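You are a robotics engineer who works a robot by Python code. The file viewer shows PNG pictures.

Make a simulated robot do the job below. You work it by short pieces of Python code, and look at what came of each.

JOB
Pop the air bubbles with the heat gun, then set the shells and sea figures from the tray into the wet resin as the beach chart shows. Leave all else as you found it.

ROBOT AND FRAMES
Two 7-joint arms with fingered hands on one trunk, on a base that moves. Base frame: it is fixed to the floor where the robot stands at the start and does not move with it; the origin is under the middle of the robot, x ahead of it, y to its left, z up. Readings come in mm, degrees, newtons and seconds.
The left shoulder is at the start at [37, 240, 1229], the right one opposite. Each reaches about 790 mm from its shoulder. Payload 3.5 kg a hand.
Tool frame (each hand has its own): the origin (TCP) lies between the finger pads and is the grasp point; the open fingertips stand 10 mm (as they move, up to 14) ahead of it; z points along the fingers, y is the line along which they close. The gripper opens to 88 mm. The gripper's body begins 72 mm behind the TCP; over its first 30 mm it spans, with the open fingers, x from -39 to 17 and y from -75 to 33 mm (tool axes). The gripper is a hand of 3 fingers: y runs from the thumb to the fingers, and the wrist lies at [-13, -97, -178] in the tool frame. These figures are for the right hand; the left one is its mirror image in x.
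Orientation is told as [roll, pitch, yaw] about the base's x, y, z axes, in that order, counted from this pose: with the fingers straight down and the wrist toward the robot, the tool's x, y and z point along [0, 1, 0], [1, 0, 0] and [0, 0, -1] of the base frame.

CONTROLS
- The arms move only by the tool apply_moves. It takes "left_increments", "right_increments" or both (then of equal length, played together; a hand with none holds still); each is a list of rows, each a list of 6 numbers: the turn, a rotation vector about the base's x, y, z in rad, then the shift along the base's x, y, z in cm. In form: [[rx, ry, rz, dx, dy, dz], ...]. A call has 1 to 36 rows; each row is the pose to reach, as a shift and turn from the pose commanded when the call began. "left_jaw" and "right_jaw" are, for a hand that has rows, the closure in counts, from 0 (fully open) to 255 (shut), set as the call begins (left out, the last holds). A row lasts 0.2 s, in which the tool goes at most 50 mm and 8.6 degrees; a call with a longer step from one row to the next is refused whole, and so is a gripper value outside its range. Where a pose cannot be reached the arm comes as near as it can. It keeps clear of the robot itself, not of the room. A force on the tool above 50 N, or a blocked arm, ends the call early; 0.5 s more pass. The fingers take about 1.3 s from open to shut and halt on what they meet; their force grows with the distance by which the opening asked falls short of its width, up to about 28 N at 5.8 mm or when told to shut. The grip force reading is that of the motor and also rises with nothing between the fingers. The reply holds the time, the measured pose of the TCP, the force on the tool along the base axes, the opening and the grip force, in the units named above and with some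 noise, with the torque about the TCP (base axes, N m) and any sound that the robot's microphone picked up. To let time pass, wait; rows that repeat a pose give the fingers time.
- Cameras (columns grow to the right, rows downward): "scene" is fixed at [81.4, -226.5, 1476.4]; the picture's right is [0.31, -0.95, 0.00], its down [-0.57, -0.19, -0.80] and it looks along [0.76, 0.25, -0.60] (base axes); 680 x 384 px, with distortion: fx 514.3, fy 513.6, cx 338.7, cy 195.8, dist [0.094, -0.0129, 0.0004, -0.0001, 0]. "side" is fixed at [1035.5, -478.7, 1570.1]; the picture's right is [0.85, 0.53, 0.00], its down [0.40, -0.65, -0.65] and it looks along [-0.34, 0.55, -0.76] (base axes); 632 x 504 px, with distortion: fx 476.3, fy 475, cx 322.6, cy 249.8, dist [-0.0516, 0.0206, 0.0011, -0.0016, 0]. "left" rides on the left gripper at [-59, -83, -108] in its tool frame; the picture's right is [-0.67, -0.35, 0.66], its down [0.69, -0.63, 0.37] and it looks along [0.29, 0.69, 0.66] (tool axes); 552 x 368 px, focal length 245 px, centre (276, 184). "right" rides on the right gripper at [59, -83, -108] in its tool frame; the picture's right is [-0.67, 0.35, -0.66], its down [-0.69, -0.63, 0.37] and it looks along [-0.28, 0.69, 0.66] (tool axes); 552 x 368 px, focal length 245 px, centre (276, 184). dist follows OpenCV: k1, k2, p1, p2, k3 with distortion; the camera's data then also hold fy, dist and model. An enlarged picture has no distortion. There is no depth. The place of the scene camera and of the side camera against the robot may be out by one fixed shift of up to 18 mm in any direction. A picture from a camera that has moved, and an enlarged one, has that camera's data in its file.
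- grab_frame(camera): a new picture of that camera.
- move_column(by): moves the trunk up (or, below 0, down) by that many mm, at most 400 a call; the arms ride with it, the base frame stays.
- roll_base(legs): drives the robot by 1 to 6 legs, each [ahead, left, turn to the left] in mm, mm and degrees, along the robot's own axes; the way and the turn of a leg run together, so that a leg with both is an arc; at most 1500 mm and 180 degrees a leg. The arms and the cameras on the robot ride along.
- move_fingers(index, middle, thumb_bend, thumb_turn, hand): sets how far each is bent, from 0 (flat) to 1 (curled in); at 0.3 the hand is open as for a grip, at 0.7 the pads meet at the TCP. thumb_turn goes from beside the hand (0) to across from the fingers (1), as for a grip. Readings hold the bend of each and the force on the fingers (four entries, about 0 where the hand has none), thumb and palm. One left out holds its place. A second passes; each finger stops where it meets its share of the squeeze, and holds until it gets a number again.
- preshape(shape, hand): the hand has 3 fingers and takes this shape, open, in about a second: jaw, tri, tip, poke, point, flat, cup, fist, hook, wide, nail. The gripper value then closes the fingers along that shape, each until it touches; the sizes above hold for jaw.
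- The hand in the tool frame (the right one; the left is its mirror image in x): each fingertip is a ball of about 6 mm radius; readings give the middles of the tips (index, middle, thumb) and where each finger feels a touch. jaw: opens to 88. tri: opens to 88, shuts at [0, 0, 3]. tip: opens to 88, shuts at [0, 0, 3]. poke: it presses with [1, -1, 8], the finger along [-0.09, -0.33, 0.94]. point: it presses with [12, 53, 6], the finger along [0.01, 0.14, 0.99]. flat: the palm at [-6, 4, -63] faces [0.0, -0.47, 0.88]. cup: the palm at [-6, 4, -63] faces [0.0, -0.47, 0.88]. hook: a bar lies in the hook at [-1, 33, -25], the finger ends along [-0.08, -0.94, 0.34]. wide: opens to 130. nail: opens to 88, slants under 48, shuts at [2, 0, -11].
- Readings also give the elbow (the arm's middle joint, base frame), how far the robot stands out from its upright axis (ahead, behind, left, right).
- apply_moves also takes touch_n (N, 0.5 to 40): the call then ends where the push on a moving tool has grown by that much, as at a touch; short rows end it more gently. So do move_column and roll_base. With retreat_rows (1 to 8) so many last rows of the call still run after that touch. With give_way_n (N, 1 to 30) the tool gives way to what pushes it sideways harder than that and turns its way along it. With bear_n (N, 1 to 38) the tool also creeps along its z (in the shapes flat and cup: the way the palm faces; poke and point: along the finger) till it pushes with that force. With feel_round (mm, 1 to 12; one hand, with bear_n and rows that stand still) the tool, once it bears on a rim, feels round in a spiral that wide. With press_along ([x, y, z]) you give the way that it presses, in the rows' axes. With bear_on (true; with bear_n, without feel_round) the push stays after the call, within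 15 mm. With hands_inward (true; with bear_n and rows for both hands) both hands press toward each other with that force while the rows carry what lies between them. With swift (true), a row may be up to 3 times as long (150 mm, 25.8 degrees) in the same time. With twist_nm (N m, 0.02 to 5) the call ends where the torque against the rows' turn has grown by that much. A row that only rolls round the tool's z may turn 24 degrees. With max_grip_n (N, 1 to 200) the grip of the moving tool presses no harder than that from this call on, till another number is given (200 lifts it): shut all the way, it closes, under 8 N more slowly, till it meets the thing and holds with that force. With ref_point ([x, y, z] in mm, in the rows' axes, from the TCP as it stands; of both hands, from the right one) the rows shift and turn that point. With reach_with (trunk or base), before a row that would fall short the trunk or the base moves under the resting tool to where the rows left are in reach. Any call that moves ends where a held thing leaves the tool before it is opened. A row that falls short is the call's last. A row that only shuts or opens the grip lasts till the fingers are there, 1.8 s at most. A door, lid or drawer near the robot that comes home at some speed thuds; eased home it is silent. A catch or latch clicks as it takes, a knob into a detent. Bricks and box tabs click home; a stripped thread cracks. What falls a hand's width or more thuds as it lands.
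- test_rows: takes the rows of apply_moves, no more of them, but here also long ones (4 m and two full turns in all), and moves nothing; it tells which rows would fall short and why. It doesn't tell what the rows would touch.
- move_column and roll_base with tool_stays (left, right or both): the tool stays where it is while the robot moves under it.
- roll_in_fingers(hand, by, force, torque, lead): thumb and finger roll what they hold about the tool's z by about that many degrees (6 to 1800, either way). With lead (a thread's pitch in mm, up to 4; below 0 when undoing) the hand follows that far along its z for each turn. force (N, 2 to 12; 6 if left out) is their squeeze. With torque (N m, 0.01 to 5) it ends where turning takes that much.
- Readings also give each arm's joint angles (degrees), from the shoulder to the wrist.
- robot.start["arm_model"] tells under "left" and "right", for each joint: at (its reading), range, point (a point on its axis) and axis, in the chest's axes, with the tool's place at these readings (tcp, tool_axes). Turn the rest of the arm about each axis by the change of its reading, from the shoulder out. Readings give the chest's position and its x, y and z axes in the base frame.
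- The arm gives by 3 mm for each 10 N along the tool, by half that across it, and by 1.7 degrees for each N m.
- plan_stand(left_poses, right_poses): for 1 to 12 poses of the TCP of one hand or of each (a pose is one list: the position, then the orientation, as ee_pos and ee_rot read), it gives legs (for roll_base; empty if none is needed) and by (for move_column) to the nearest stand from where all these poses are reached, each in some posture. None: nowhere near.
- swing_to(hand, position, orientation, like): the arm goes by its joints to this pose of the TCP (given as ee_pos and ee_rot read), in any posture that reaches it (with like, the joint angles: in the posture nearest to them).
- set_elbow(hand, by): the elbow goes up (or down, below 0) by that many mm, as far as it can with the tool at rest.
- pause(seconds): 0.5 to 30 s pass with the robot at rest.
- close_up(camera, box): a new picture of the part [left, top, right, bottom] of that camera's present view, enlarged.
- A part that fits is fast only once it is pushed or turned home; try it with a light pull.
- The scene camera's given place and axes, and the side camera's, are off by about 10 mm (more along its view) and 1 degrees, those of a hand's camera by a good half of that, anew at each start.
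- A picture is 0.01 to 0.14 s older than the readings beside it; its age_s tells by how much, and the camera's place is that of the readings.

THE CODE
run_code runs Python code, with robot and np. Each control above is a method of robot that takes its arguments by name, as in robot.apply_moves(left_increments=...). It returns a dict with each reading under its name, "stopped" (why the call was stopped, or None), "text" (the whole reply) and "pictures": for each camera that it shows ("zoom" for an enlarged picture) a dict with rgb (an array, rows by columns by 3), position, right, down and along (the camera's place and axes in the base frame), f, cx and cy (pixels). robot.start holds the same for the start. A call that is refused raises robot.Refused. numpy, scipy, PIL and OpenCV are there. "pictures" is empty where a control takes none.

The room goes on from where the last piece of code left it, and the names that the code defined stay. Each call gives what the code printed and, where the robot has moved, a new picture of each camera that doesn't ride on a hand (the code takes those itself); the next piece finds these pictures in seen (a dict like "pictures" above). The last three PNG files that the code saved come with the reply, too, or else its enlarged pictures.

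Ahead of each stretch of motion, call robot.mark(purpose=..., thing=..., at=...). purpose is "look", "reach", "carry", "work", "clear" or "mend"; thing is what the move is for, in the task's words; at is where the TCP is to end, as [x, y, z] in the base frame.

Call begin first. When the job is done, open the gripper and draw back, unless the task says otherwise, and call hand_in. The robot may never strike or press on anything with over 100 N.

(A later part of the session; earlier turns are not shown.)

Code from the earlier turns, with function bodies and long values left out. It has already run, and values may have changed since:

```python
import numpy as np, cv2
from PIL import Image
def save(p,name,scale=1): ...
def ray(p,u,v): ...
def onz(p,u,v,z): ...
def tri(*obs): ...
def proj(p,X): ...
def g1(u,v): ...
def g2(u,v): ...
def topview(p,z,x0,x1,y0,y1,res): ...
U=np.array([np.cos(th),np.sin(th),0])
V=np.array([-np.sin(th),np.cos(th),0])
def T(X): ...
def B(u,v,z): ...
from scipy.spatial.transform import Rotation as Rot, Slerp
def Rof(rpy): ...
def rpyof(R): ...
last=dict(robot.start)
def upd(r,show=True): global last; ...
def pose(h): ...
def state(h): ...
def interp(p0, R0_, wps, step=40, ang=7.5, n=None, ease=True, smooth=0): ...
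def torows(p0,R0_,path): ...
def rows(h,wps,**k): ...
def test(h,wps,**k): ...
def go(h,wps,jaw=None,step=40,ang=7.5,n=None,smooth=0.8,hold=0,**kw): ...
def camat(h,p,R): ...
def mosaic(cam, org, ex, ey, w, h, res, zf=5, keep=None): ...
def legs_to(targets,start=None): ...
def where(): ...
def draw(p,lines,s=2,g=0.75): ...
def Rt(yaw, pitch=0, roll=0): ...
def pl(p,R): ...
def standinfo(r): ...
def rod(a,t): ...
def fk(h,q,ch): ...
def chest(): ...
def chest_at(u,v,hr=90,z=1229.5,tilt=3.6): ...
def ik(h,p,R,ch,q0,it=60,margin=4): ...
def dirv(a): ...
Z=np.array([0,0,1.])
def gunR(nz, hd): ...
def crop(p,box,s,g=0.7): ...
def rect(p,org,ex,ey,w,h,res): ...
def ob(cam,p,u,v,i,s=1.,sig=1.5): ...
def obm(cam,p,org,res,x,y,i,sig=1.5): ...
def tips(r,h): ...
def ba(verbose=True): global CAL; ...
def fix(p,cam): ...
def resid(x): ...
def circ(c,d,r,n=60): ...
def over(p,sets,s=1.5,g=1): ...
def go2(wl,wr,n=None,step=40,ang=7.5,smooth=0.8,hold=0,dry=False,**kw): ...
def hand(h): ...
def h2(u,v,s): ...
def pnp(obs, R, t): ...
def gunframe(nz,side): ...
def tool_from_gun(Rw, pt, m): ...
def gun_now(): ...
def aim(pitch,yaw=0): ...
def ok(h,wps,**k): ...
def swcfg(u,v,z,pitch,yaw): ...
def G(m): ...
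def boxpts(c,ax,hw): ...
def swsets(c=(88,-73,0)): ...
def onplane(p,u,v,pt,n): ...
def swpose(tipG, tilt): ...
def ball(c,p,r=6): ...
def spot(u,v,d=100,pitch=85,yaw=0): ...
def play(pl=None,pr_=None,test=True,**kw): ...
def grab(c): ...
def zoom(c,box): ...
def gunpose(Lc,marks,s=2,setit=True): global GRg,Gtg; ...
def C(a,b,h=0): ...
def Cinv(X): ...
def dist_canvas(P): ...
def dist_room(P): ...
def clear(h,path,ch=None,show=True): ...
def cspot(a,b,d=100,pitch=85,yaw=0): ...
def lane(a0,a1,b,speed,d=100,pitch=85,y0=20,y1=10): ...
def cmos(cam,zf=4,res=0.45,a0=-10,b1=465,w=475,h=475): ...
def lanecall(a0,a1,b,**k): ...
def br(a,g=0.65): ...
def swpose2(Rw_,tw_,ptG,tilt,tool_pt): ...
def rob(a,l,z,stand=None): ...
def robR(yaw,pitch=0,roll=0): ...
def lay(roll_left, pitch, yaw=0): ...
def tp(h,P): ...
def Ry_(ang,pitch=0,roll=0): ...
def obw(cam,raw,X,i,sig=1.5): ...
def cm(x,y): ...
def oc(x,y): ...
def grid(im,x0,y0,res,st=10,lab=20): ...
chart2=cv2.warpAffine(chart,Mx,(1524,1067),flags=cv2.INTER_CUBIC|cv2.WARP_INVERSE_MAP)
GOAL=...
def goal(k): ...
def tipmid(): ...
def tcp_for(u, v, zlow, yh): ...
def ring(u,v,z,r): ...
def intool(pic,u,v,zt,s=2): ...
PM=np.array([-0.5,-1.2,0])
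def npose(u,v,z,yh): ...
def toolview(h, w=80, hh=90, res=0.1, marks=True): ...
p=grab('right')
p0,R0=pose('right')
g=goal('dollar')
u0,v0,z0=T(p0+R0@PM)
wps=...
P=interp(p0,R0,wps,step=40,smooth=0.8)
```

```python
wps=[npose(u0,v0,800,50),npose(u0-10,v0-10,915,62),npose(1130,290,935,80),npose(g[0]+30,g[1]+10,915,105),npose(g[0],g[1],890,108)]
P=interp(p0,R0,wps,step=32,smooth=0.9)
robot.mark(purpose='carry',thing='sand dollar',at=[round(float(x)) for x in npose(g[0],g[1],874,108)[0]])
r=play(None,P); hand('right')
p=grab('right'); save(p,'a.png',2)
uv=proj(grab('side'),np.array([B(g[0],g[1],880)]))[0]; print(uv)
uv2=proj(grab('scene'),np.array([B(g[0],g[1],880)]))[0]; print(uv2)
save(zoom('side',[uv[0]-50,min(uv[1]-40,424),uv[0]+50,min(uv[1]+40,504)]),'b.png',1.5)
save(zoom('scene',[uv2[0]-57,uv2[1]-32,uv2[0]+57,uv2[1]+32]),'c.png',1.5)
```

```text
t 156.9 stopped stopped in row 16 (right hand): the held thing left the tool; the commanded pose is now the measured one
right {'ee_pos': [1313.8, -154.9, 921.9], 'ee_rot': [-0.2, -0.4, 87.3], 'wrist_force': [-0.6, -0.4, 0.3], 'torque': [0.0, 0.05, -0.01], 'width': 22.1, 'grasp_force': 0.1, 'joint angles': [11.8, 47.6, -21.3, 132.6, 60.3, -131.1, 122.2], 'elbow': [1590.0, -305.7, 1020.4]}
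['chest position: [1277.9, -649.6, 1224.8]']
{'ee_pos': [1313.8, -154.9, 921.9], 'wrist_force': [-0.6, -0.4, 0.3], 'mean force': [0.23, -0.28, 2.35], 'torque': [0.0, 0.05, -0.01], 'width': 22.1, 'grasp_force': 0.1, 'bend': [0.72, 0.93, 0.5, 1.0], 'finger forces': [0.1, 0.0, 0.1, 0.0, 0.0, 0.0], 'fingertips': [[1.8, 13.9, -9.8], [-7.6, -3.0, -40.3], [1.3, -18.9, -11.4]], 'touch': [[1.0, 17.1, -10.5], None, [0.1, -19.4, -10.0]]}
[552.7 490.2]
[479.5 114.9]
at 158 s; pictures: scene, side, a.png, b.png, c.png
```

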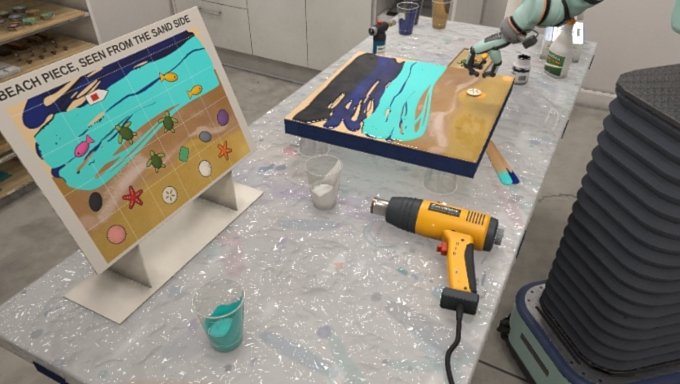

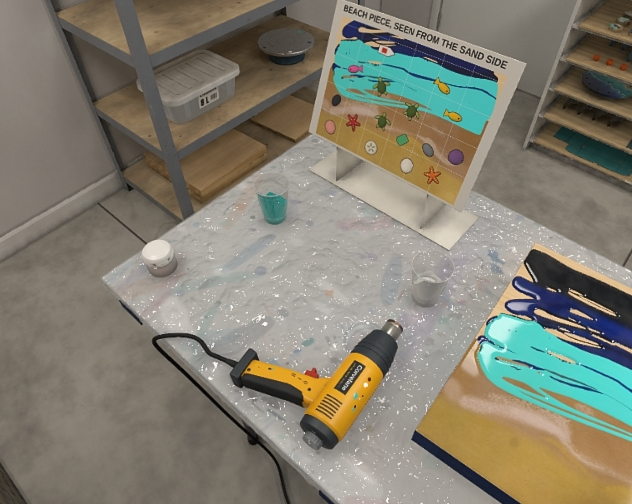

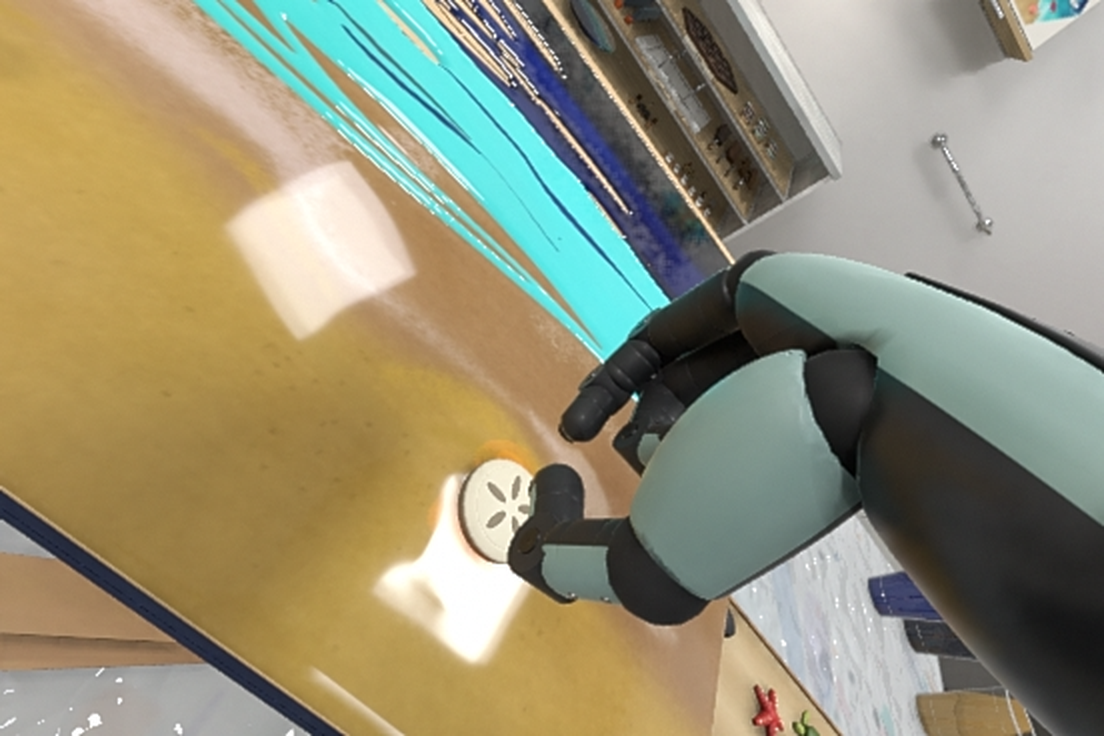

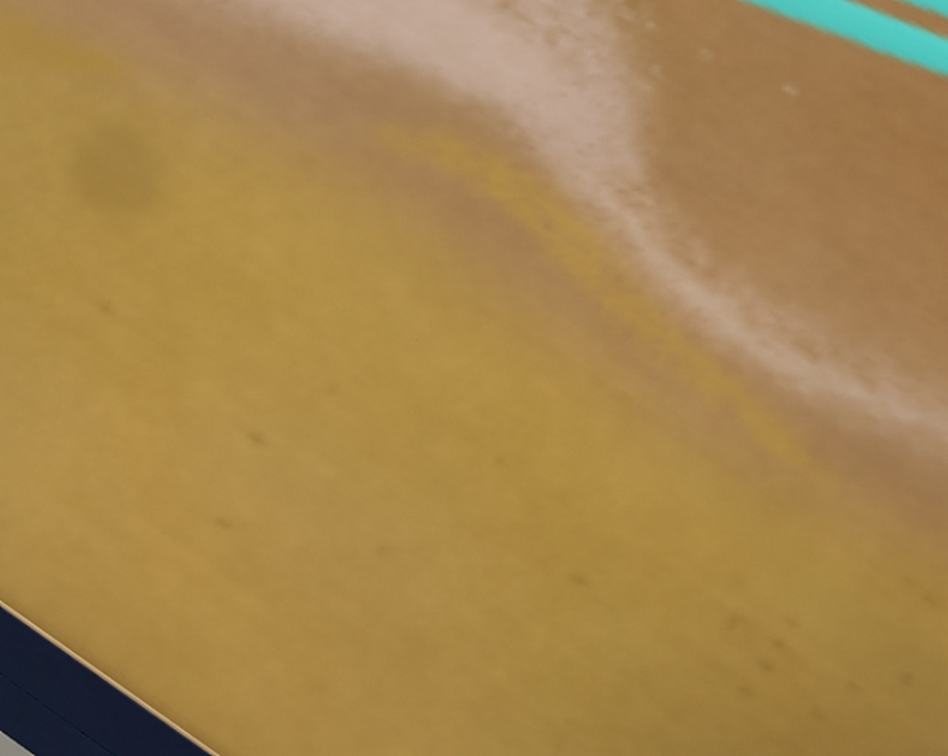

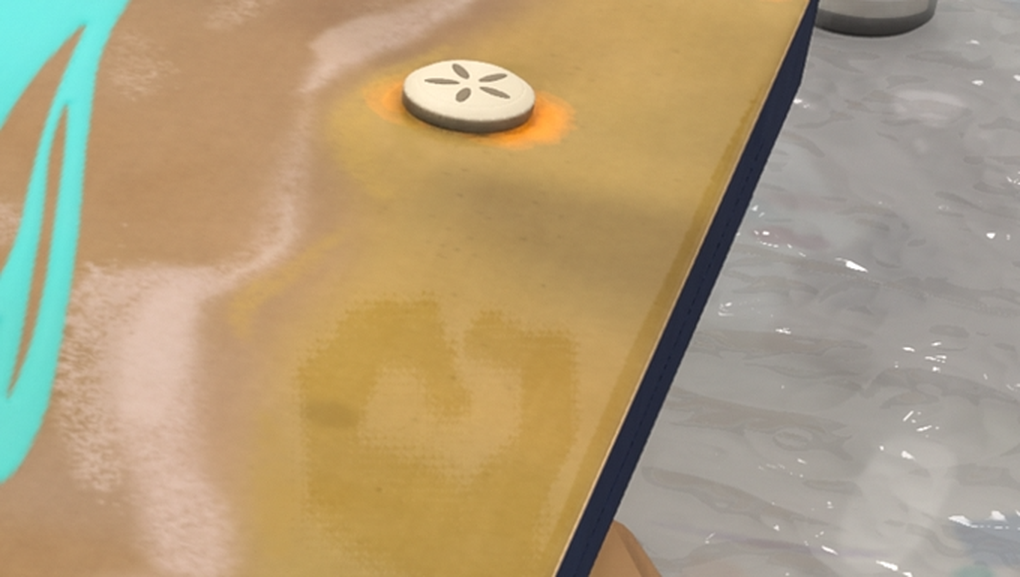

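```python
print(T(pose('right')[0]), Cinv(pose('right')[0]))
z1=zoom('right',[205,190,315,300]); save(z1,'a.png',2)
ps=grab('scene')
uv=proj(ps,np.array([pose('right')[0]]))[0]; print(uv)
z2=zoom('scene',[uv[0]-50,uv[1]-32,uv[0]+50,uv[1]+32]); save(z2,'b.png',2)
z3=zoom('right',[262,170,342,250]); save(z3,'c.png',2)
print(z1['rgb'].shape,z2['rgb'].shape,z3['rgb'].shape)
```

```text
[959.2 230.5 921.9] [298.9  70.8  50.9]
[478.6  77.6]
(368, 552, 3) (385, 680, 3) (368, 552, 3)
at 158 s; pictures: a.png, b.png, c.png
```

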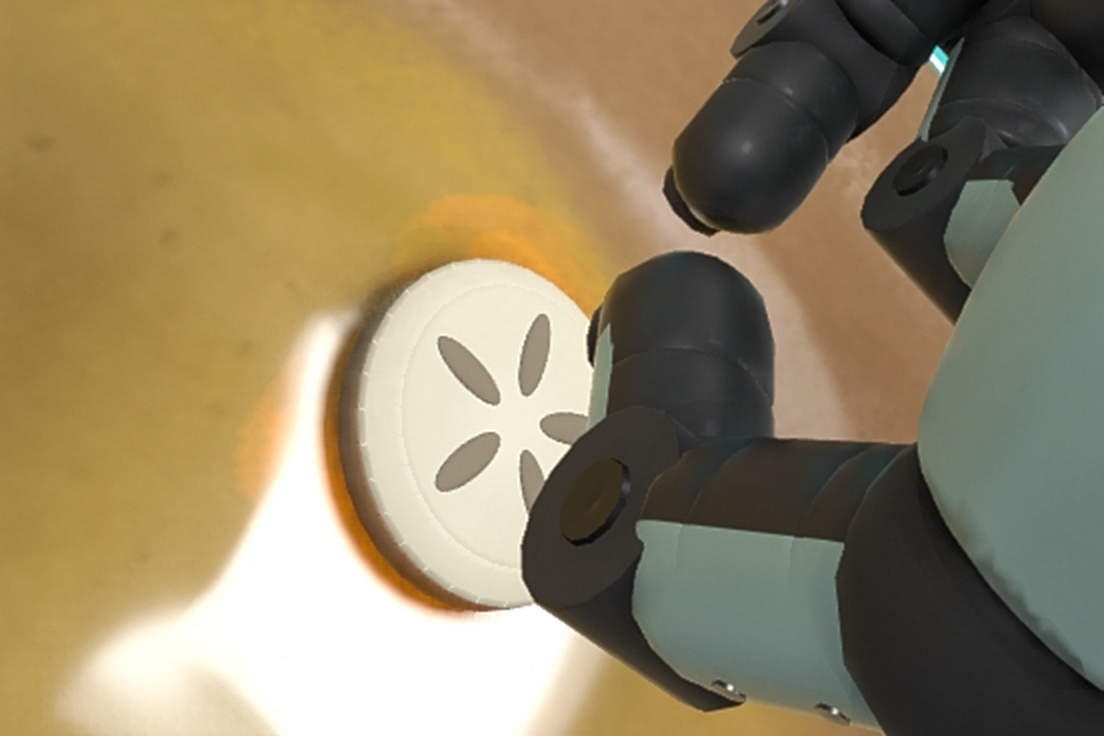

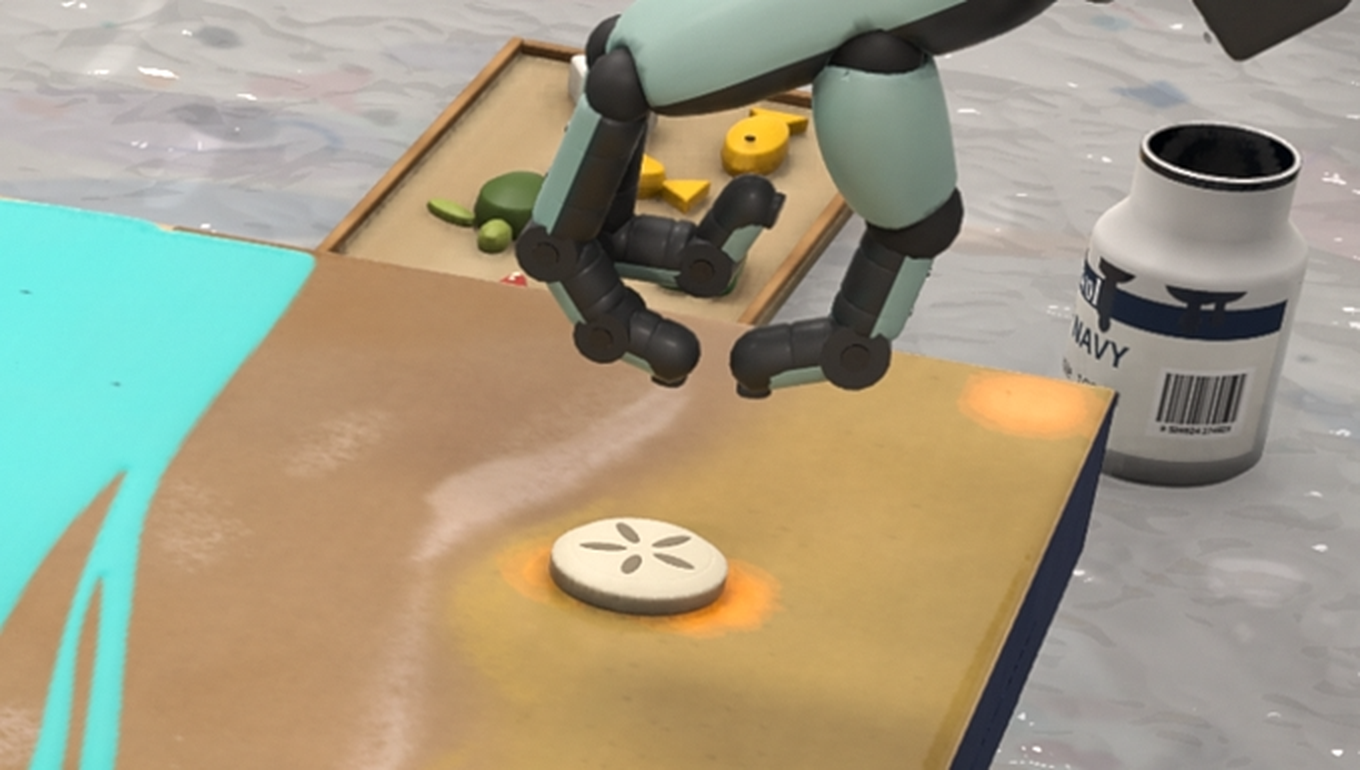

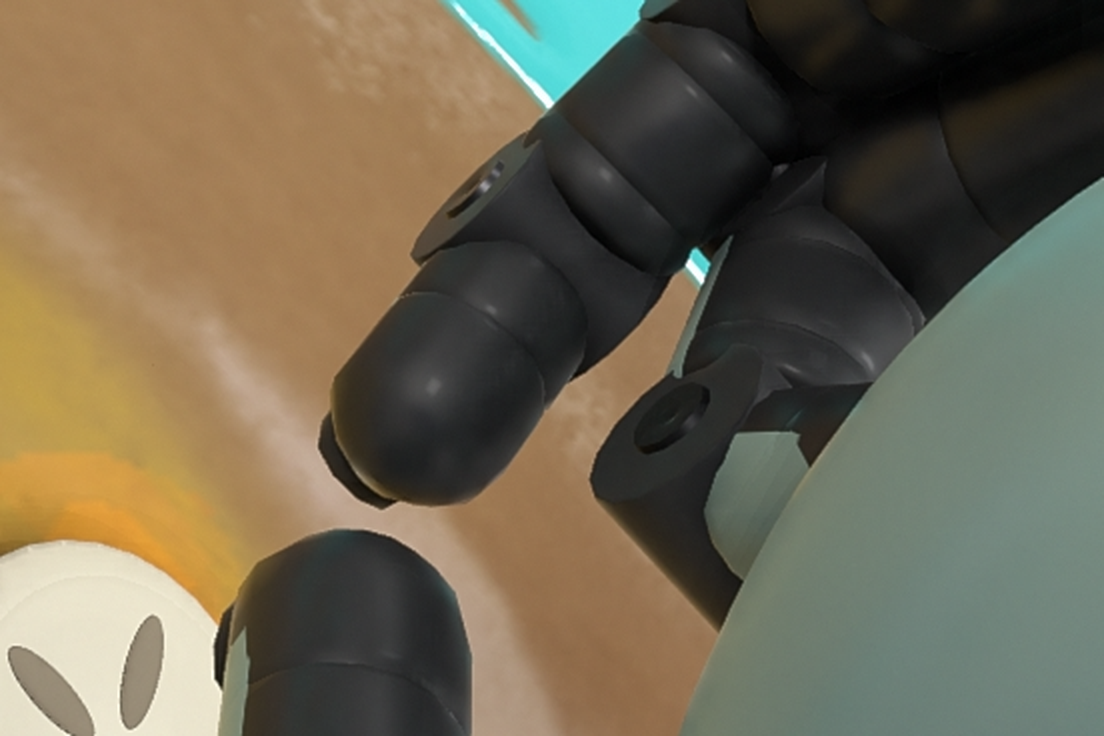

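```python
X,e=tri((z1,*h2(517,428,2)),(z2,*h2(641,549,2))); print(T(X),Cinv(X),e)
for zz_ in (875,877,879): print(zz_,T(onz(z1,*h2(517,428,2),zz_)),T(onz(z2,*h2(641,549,2),zz_)))
zt=T(X)[2]
Image.fromarray(grid(rect(z1,B(915,265,zt),U,-V,80,80,0.1),915,265,0.1,st=5,lab=10)).save('a.png')
Image.fromarray(grid(rect(z2,B(915,265,zt),U,-V,80,80,0.1),915,265,0.1,st=5,lab=10)).save('b.png')
```

```text
[977.  239.  876.7] [317.2  78.    5.7] [0.4, 0.4]
875 [977.6 239.7 875. ] [981.1 240.2 875. ]
877 [976.7 238.3 877. ] [976.9 239.2 877. ]
879 [975.8 236.9 879. ] [972.7 238.3 879. ]
at 158 s; pictures: a.png, b.png
```

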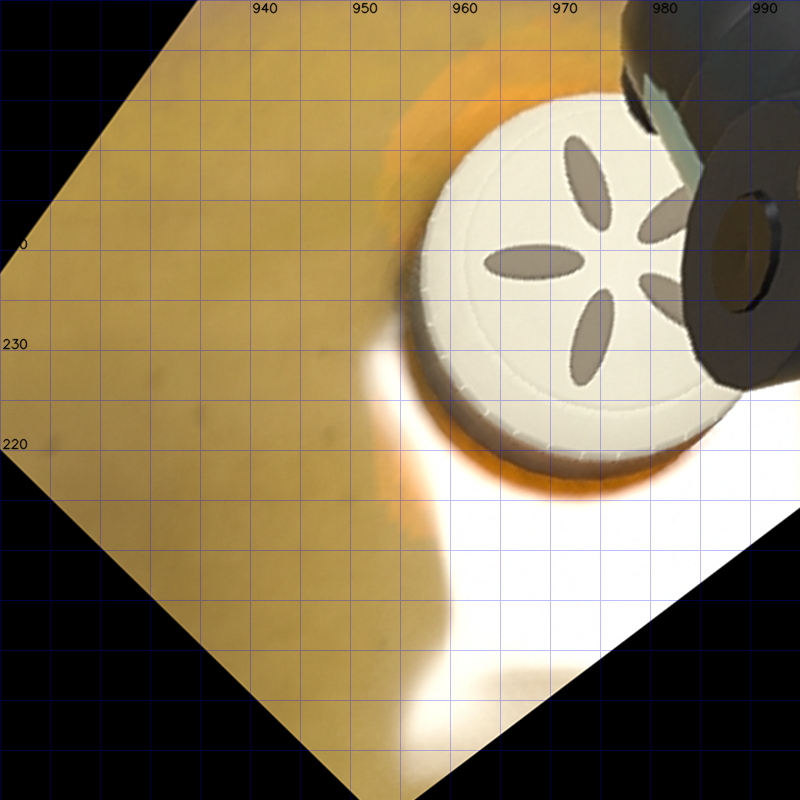

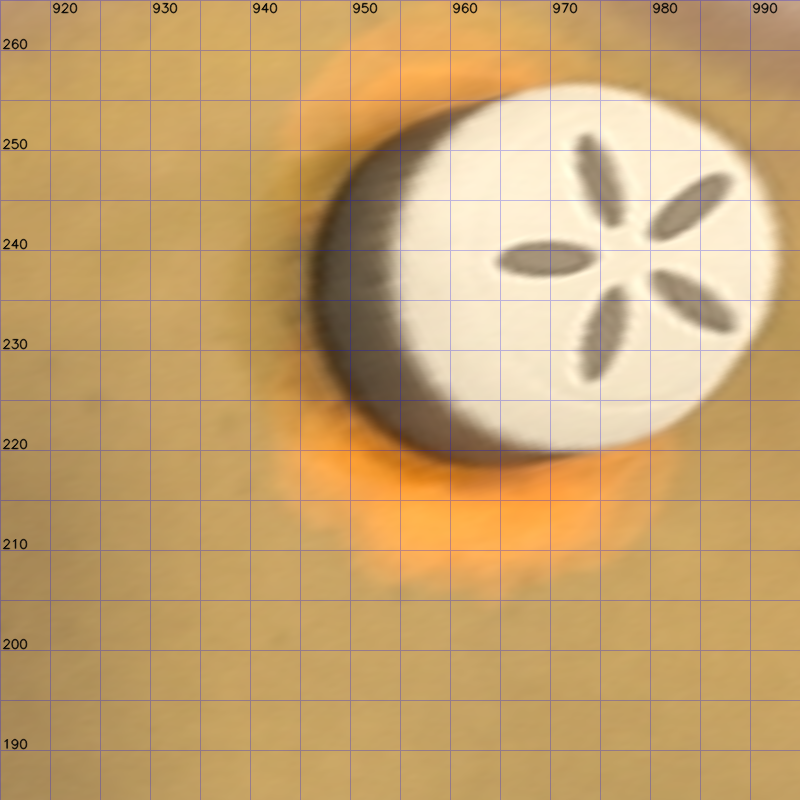

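```python
robot.mark(purpose='mend',thing='sand dollar',at=[round(float(x)) for x in B(977,239,880)])
r=upd(robot.preshape(shape='tri',hand='right')); hand('right')
PT3=np.array([-2.5,-1.2,0])
def tpose(u,v,z,yh,pm=None):
    R=Ry_(yh); return B(u,v,z)-R@(PT3 if pm is None else pm),R
p0,R0=pose('right'); p1,R1_=tpose(977,239,892,100)
P=interp(p0,R0,[(p1+Z*14,R1_),(p1,R1_)],step=7,ang=4,ease=False); clear('right',P)
r=play(None,P,right_jaw=120); hand('right')
def tview(h,w=80,hh=90,res=0.1,pm=None,tipmarks=True):
    pr,Rr0=pose('right'); c=pr+Rr0@(np.array([-1.0,-1.2,0]) if pm is None else pm); c[2]=h; ex=-Rr0[:,0]; ey=-Rr0[:,1]; ex=ex-Z*ex[2]; ey=ey-Z*ey[2]
    z=zoom('right',[180,140,370,330]); org=c-ex*w/2-ey*hh/2; im=grid(rect(z,org,ex,ey,w,hh,res),-w/2,hh/2,res,st=5,lab=10)
    if tipmarks:
        for t in last['right_fingertips']:
            q=pr+Rr0@(np.array(t)+np.array([-1.1,-0.6,0]))-org; cv2.circle(im,(int(q@ex/res),int(q@ey/res)),int(6/res),(255,0,0),1,cv2.LINE_AA)
    return im
Image.fromarray(tview(876.7)).save('a.png')
Rc=zoom('right',[170,150,370,330]); t=tips(last,'right')
Image.fromarray(over(Rc,[(ball(t[i],Rc),(0,255,0)) for i in range(3)],2)).save('b.png')
uv=proj(ps,np.array([B(977,239,880)]))[0]; save(zoom('scene',[uv[0]-40,uv[1]-28,uv[0]+40,uv[1]+17]),'c.png',1.7)
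```

```text
t 158.5 stopped None
{'ee_pos': [1314.1, -154.9, 921.8], 'wrist_force': [-0.2, 0.1, -0.1], 'mean force': [0.23, -0.28, 2.35], 'torque': [0.01, -0.01, 0.0], 'width': 80.2, 'grasp_force': 0.1, 'bend': [0.32, 0.33, 0.35, 0.98], 'finger forces': [0.1, 0.0, 0.1, 0.1, 0.0, 0.0], 'fingertips': [[5.7, 45.4, 2.8], [-7.2, 47.5, 3.4], [1.6, -47.1, 2.1]], 'touch': [[1.0, 17.1, -10.5], None, [0.1, -19.4, -10.0]]}
right {'wrist': (148, 'canvas', 5), 'flange': (97, 'canvas', 5), 'cam': (114, 'canvas', 5), 'knuckles': (65, 'canvas', 5), 'forearm(low elbow)': (110, 'spray', 5), 'elbow(low)': (98, 'spray', 5)}
t 160.4 stopped None
right {'ee_pos': [1331.3, -147.2, 892.2], 'ee_rot': [-0.1, 0.2, 90.2], 'wrist_force': [-0.1, 0.6, -0.9], 'torque': [-0.04, -0.01, -0.01], 'width': 46.3, 'grasp_force': 0.0, 'joint angles': [7.0, 52.3, -22.1, 129.8, 51.7, -114.4, 112.8], 'elbow': [1619.7, -317.4, 1035.2]}
['chest position: [1276.1, -648.8, 1225.2]']
{'ee_pos': [1331.3, -147.2, 892.2], 'wrist_force': [-0.1, 0.6, -0.9], 'mean force': [0.23, -0.28, 2.35], 'torque': [-0.04, -0.01, -0.01], 'width': 46.3, 'grasp_force': 0.0, 'bend': [0.49, 0.49, 0.49, 1.0], 'finger forces': [0.1, 0.0, 0.1, 0.1, 0.0, 0.1], 'fingertips': [[6.4, 29.1, 3.0], [-7.9, 28.7, 2.7], [-0.4, -30.7, 1.5]], 'touch': [[1.0, 17.1, -10.5], None, [0.1, -19.4, -10.0]]}
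at 160 s; pictures: scene, side, a.png, b.png, c.png
```

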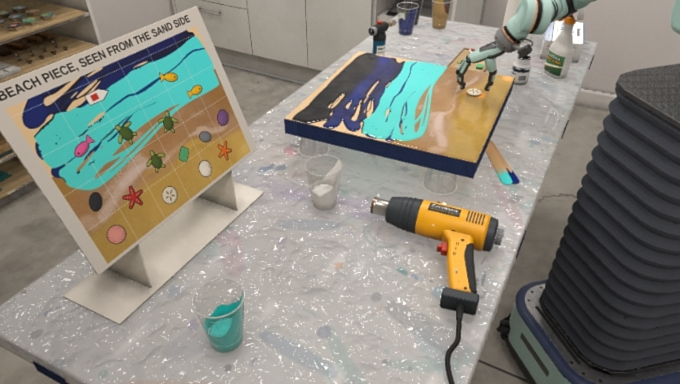

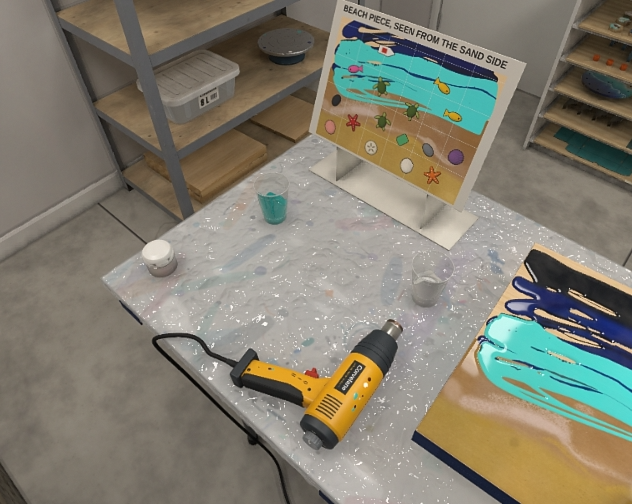

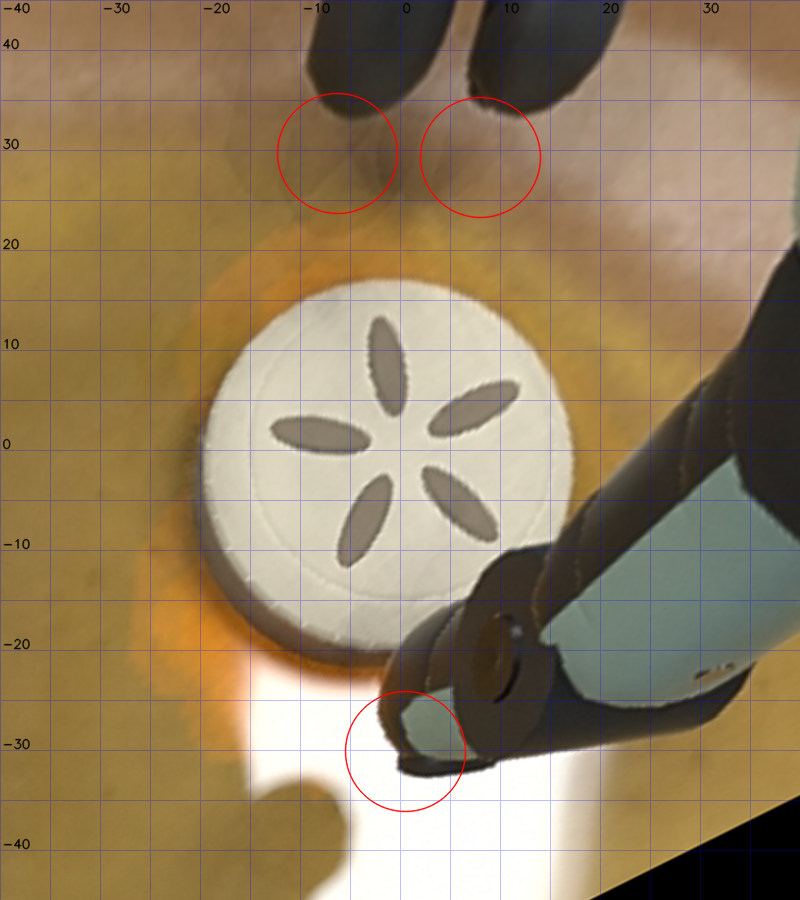

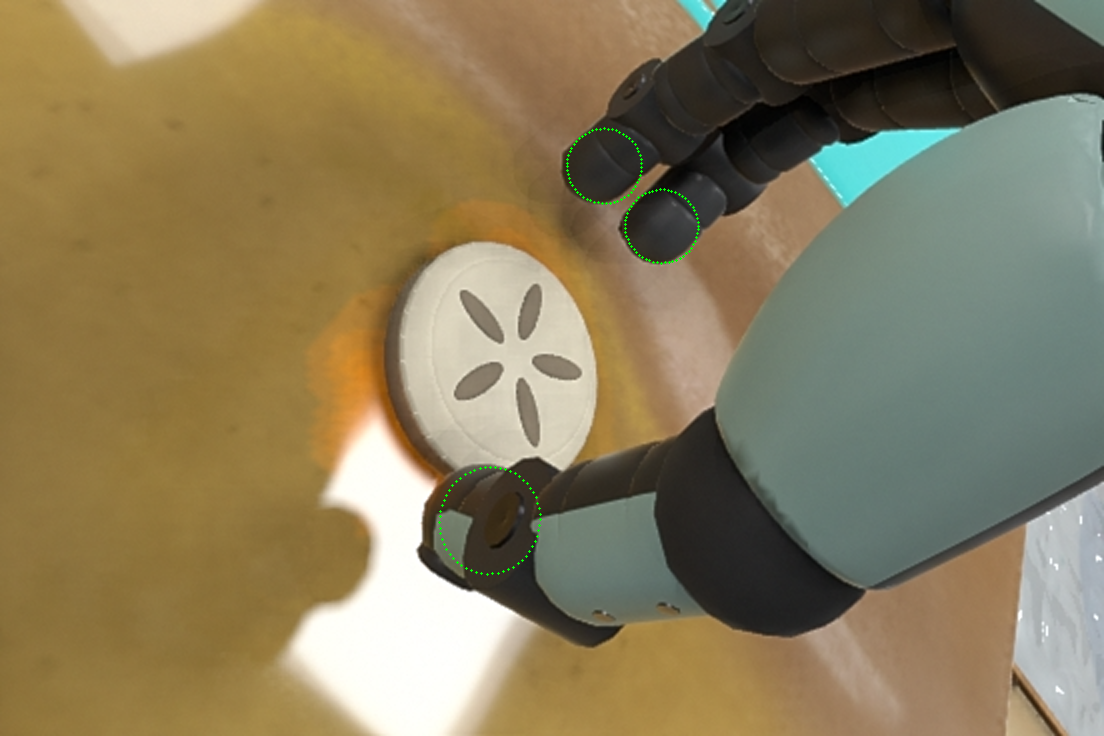

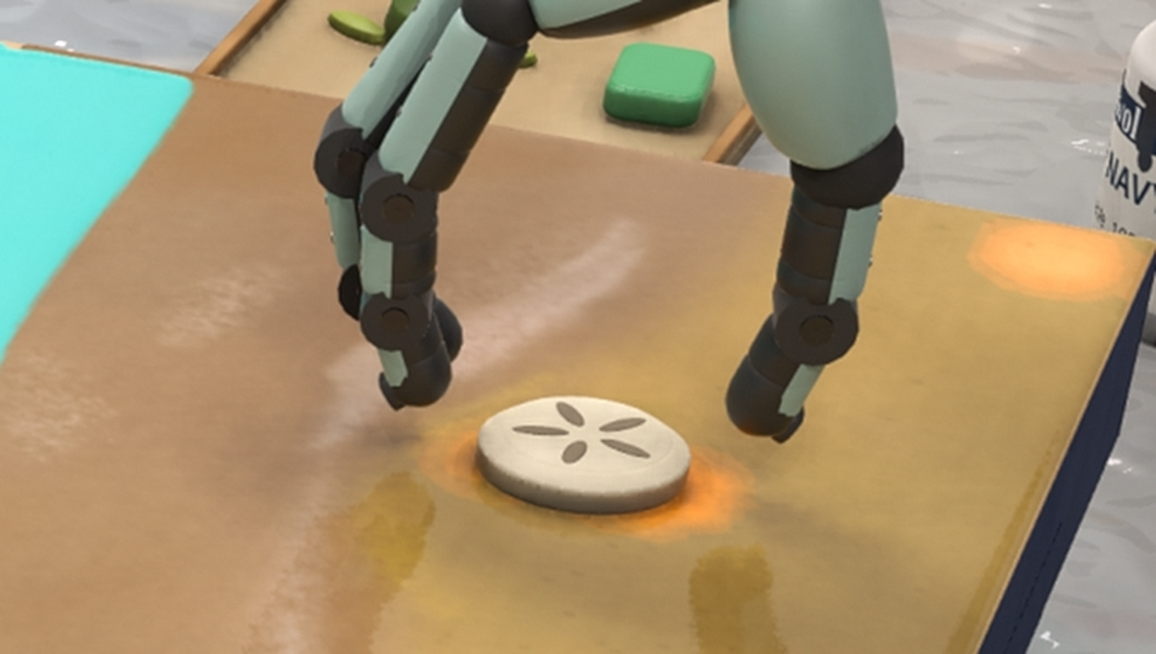

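```python
p0,R0=pose('right')
def tilt(R,deg): return R@Rot.from_rotvec([np.radians(deg),0,0]).as_matrix()
Rg=tilt(Ry_(100),-1.2); print('tip heights',[round(float((Rg@np.array(t))[2]),1) for t in last['right_fingertips']])
p1=p0+R0[:,0]*0.7-R0[:,1]*0.4; p1[2]=881.5
r=play(None,[(p1+Z*6,Rg),(p1+Z*2,Rg),(p1,Rg)],right_jaw=134); hand('right')
Image.fromarray(tview(876.7)).save('a.png')
uv=proj(ps,np.array([B(977,239,880)]))[0]; save(zoom('scene',[uv[0]-40,uv[1]-28,uv[0]+40,uv[1]+17]),'c.png',1.7)
```

```text
tip heights [-2.4, -2.1, -2.1]
t 161.5 stopped None
right {'ee_pos': [1328.6, -149.1, 880.2], 'ee_rot': [0.4, -1.4, 90.2], 'wrist_force': [0.0, -0.2, -0.5], 'torque': [0.02, -0.01, -0.02], 'width': 42.6, 'grasp_force': 0.0, 'joint angles': [6.0, 51.8, -23.9, 129.0, 46.5, -111.0, 112.3], 'elbow': [1620.1, -318.2, 1029.7]}
['chest position: [1276.1, -648.7, 1225.2]']
{'ee_pos': [1328.6, -149.1, 880.2], 'wrist_force': [0.0, -0.2, -0.5], 'mean force': [0.23, -0.28, 2.35], 'torque': [0.02, -0.01, -0.02], 'width': 42.6, 'grasp_force': 0.0, 'bend': [0.51, 0.51, 0.51, 1.0], 'finger forces': [0.0, 0.0, 0.0, 0.1, 0.0, 0.0], 'fingertips': [[7.3, 26.8, 3.1], [-8.4, 26.7, 2.3], [-0.4, -27.4, 1.9]], 'touch': [[1.0, 17.1, -10.5], None, [0.1, -19.4, -10.0]]}
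at 161 s; pictures: scene, side, a.png, c.png
```

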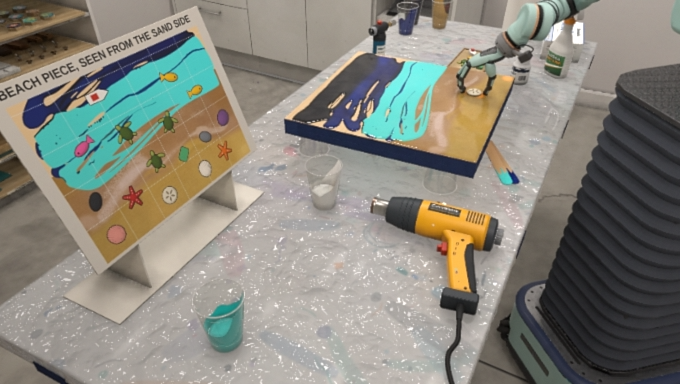

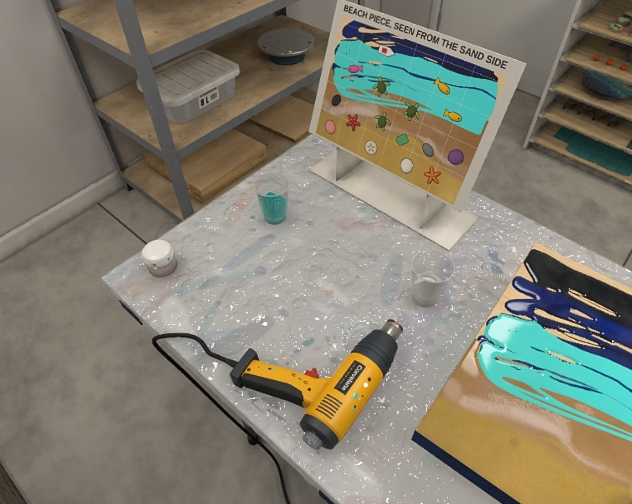

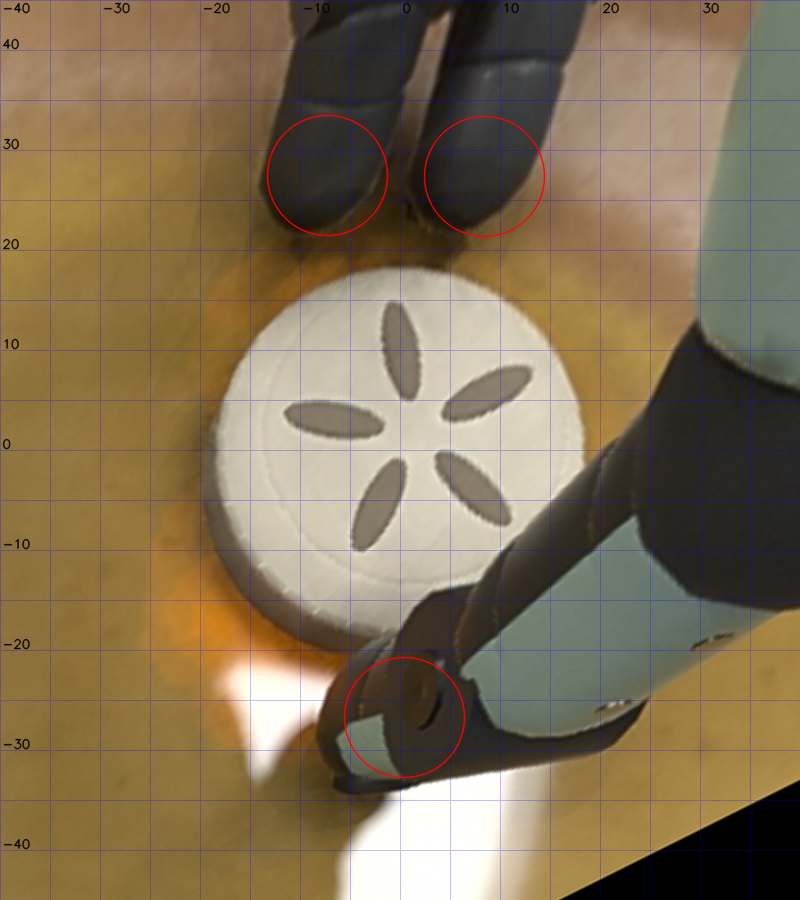

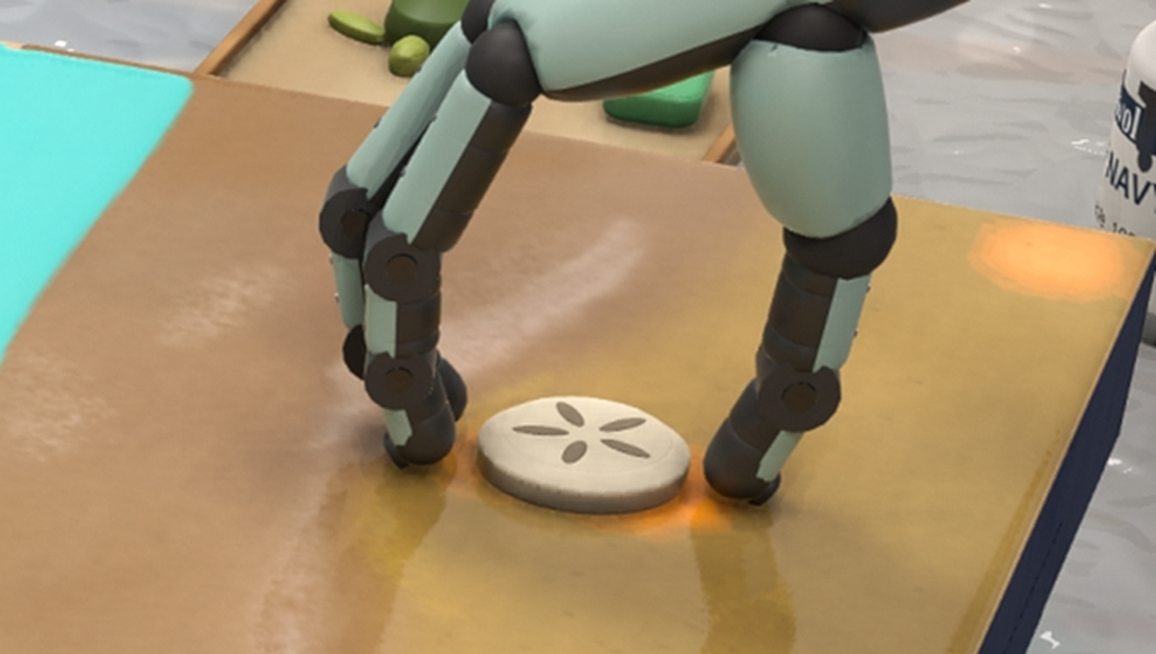

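```python
r=upd(robot.apply_moves(right_increments=[[0]*6]*3,bear_n=2.5)); hand('right'); print(r['text'][:300])
r=upd(robot.apply_moves(right_increments=[[0]*6]*3,right_jaw=255,max_grip_n=3,bear_n=2.5)); hand('right')
Image.fromarray(tview(876.7)).save('a.png')
uv=proj(ps,np.array([B(977,239,880)]))[0]; save(zoom('scene',[uv[0]-40,uv[1]-28,uv[0]+40,uv[1]+17]),'c.png',1.7)
```

```text
t 162.3 stopped None
{'ee_pos': [1330.3, -147.9, 880.1], 'wrist_force': [0.4, 0.7, 2.0], 'mean force': [0.15, 0.23, 0.74], 'torque': [0.03, 0.01, -0.03], 'width': 42.6, 'grasp_force': 0.0, 'bend': [0.51, 0.51, 0.51, 1.0], 'finger forces': [0.0, 0.0, 0.0, 0.0, 1.3, 0.0], 'fingertips': [[7.3, 26.8, 3.1], [-8.4, 26.7, 2.3], [-0.4, -27.4, 1.9]], 'touch': [None, None, [3.0, -30.9, 9.8]]}
t: 162.3
left_ee_pos: [859.3, -932.7, 984.0]
left_ee_rot: [1.1, 0.9, 151.1]
left_wrist_force: [-0.3, -0.1, 0.3]
left_mean force: [-0.02, 0.36, -0.2]
left_torque: [-0.02, 0.0, 0.0]
left_width: 82.2
left_grasp_force: 0.1
left_shape: jaw
left_bend: [0.31, 0.3, 0.34, 0.97]
left_finger forces: [0.0, 0.1,
t 164.2 stopped None
{'ee_pos': [1328.0, -148.3, 878.7], 'wrist_force': [0.9, -0.2, 2.5], 'mean force': [0.38, -0.4, 2.45], 'torque': [-0.02, 0.0, -0.01], 'width': 29.6, 'grasp_force': 2.9, 'bend': [0.57, 0.56, 0.56, 1.0], 'finger forces': [1.2, 2.1, 0.0, 0.0, 4.0, 0.0], 'fingertips': [[7.8, 19.8, 2.9], [-7.8, 21.7, 4.2], [0.3, -22.6, 3.0]], 'touch': [[5.7, 16.0, 4.6], [-6.6, 16.6, 4.8], [-0.2, -19.9, 5.5]]}
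at 164 s; pictures: scene, side, a.png, c.png
```

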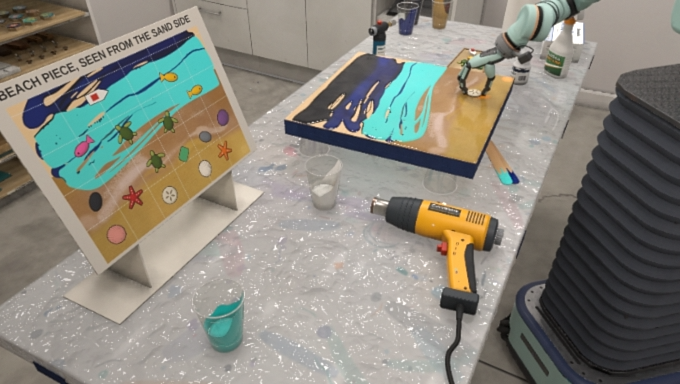

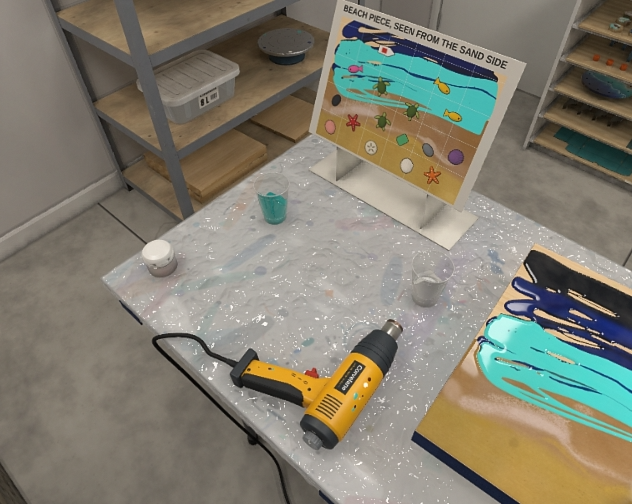

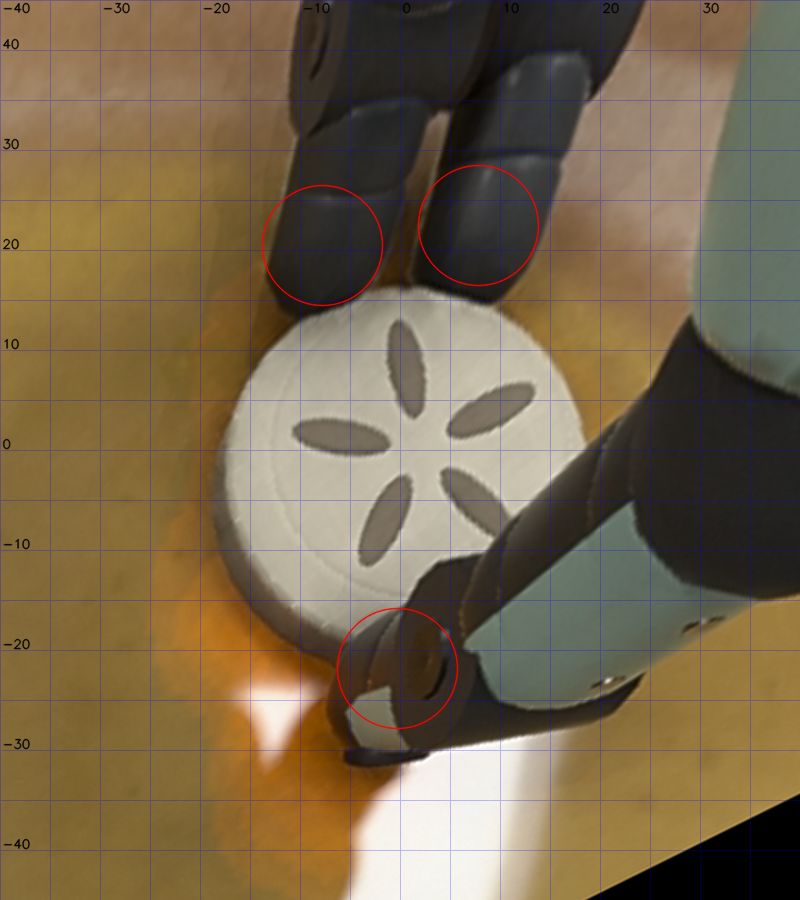

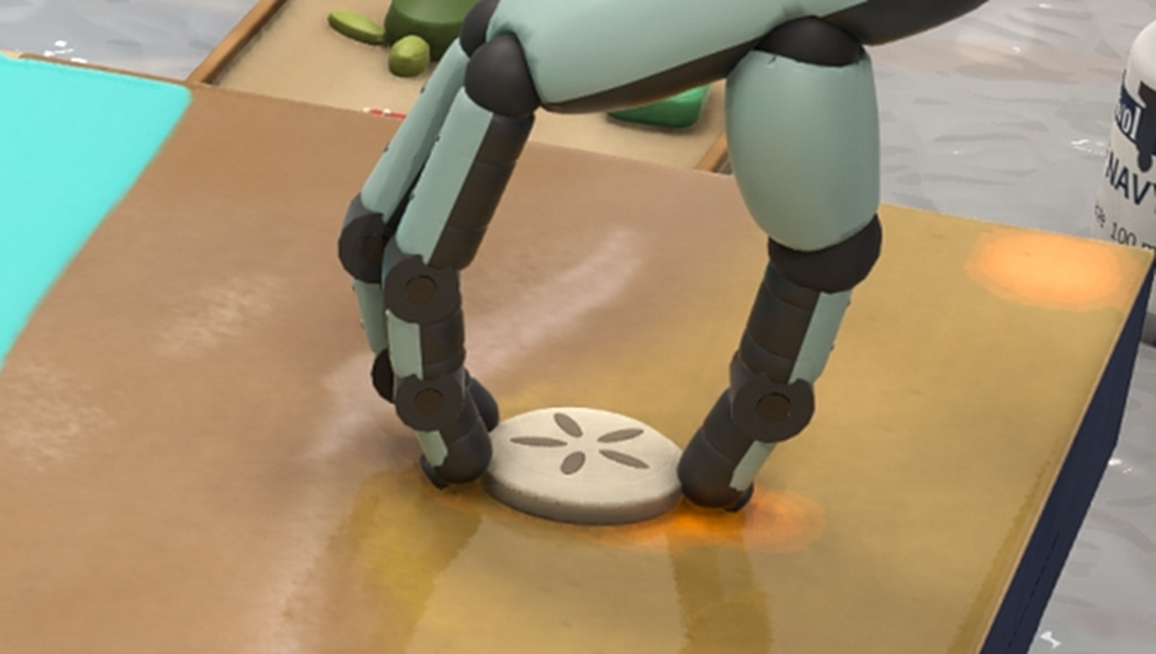

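```python
p0,R0=pose('right')
r=play(None,[(p0+Z*d,R0) for d in (2.5,6,10)]); hand('right')
Image.fromarray(tview(876.7+9)).save('a.png')
uv=proj(ps,np.array([B(977,239,880)]))[0]; save(zoom('scene',[uv[0]-40,uv[1]-28,uv[0]+40,uv[1]+17]),'c.png',1.7)
```

```text
t 165.7 stopped stopped in row 3 (right hand): the held thing left the tool; the commanded pose is now the measured one
right {'ee_pos': [1329.7, -149.1, 888.2], 'ee_rot': [0.3, -1.3, 90.3], 'wrist_force': [-0.3, -0.2, 1.3], 'torque': [-0.02, 0.05, 0.04], 'width': 15.2, 'grasp_force': 0.1, 'joint angles': [6.2, 51.8, -22.9, 129.9, 48.1, -112.6, 112.5], 'elbow': [1619.4, -317.9, 1029.4]}
['chest position: [1276.1, -648.8, 1225.2]']
{'ee_pos': [1329.7, -149.1, 888.2], 'wrist_force': [-0.3, -0.2, 1.3], 'mean force': [0.38, -0.4, 2.45], 'torque': [-0.02, 0.05, 0.04], 'width': 15.2, 'grasp_force': 0.1, 'bend': [0.65, 0.64, 0.62, 1.0], 'finger forces': [1.0, 0.1, 0.0, 0.0, 0.8, 0.0], 'fingertips': [[7.2, 10.6, 3.5], [-8.0, 12.8, 3.4], [-0.5, -15.1, 3.2]], 'touch': [[4.9, 13.0, 10.0], None, [-3.3, -17.1, 10.0]]}
at 166 s; pictures: scene, side, a.png, c.png
```

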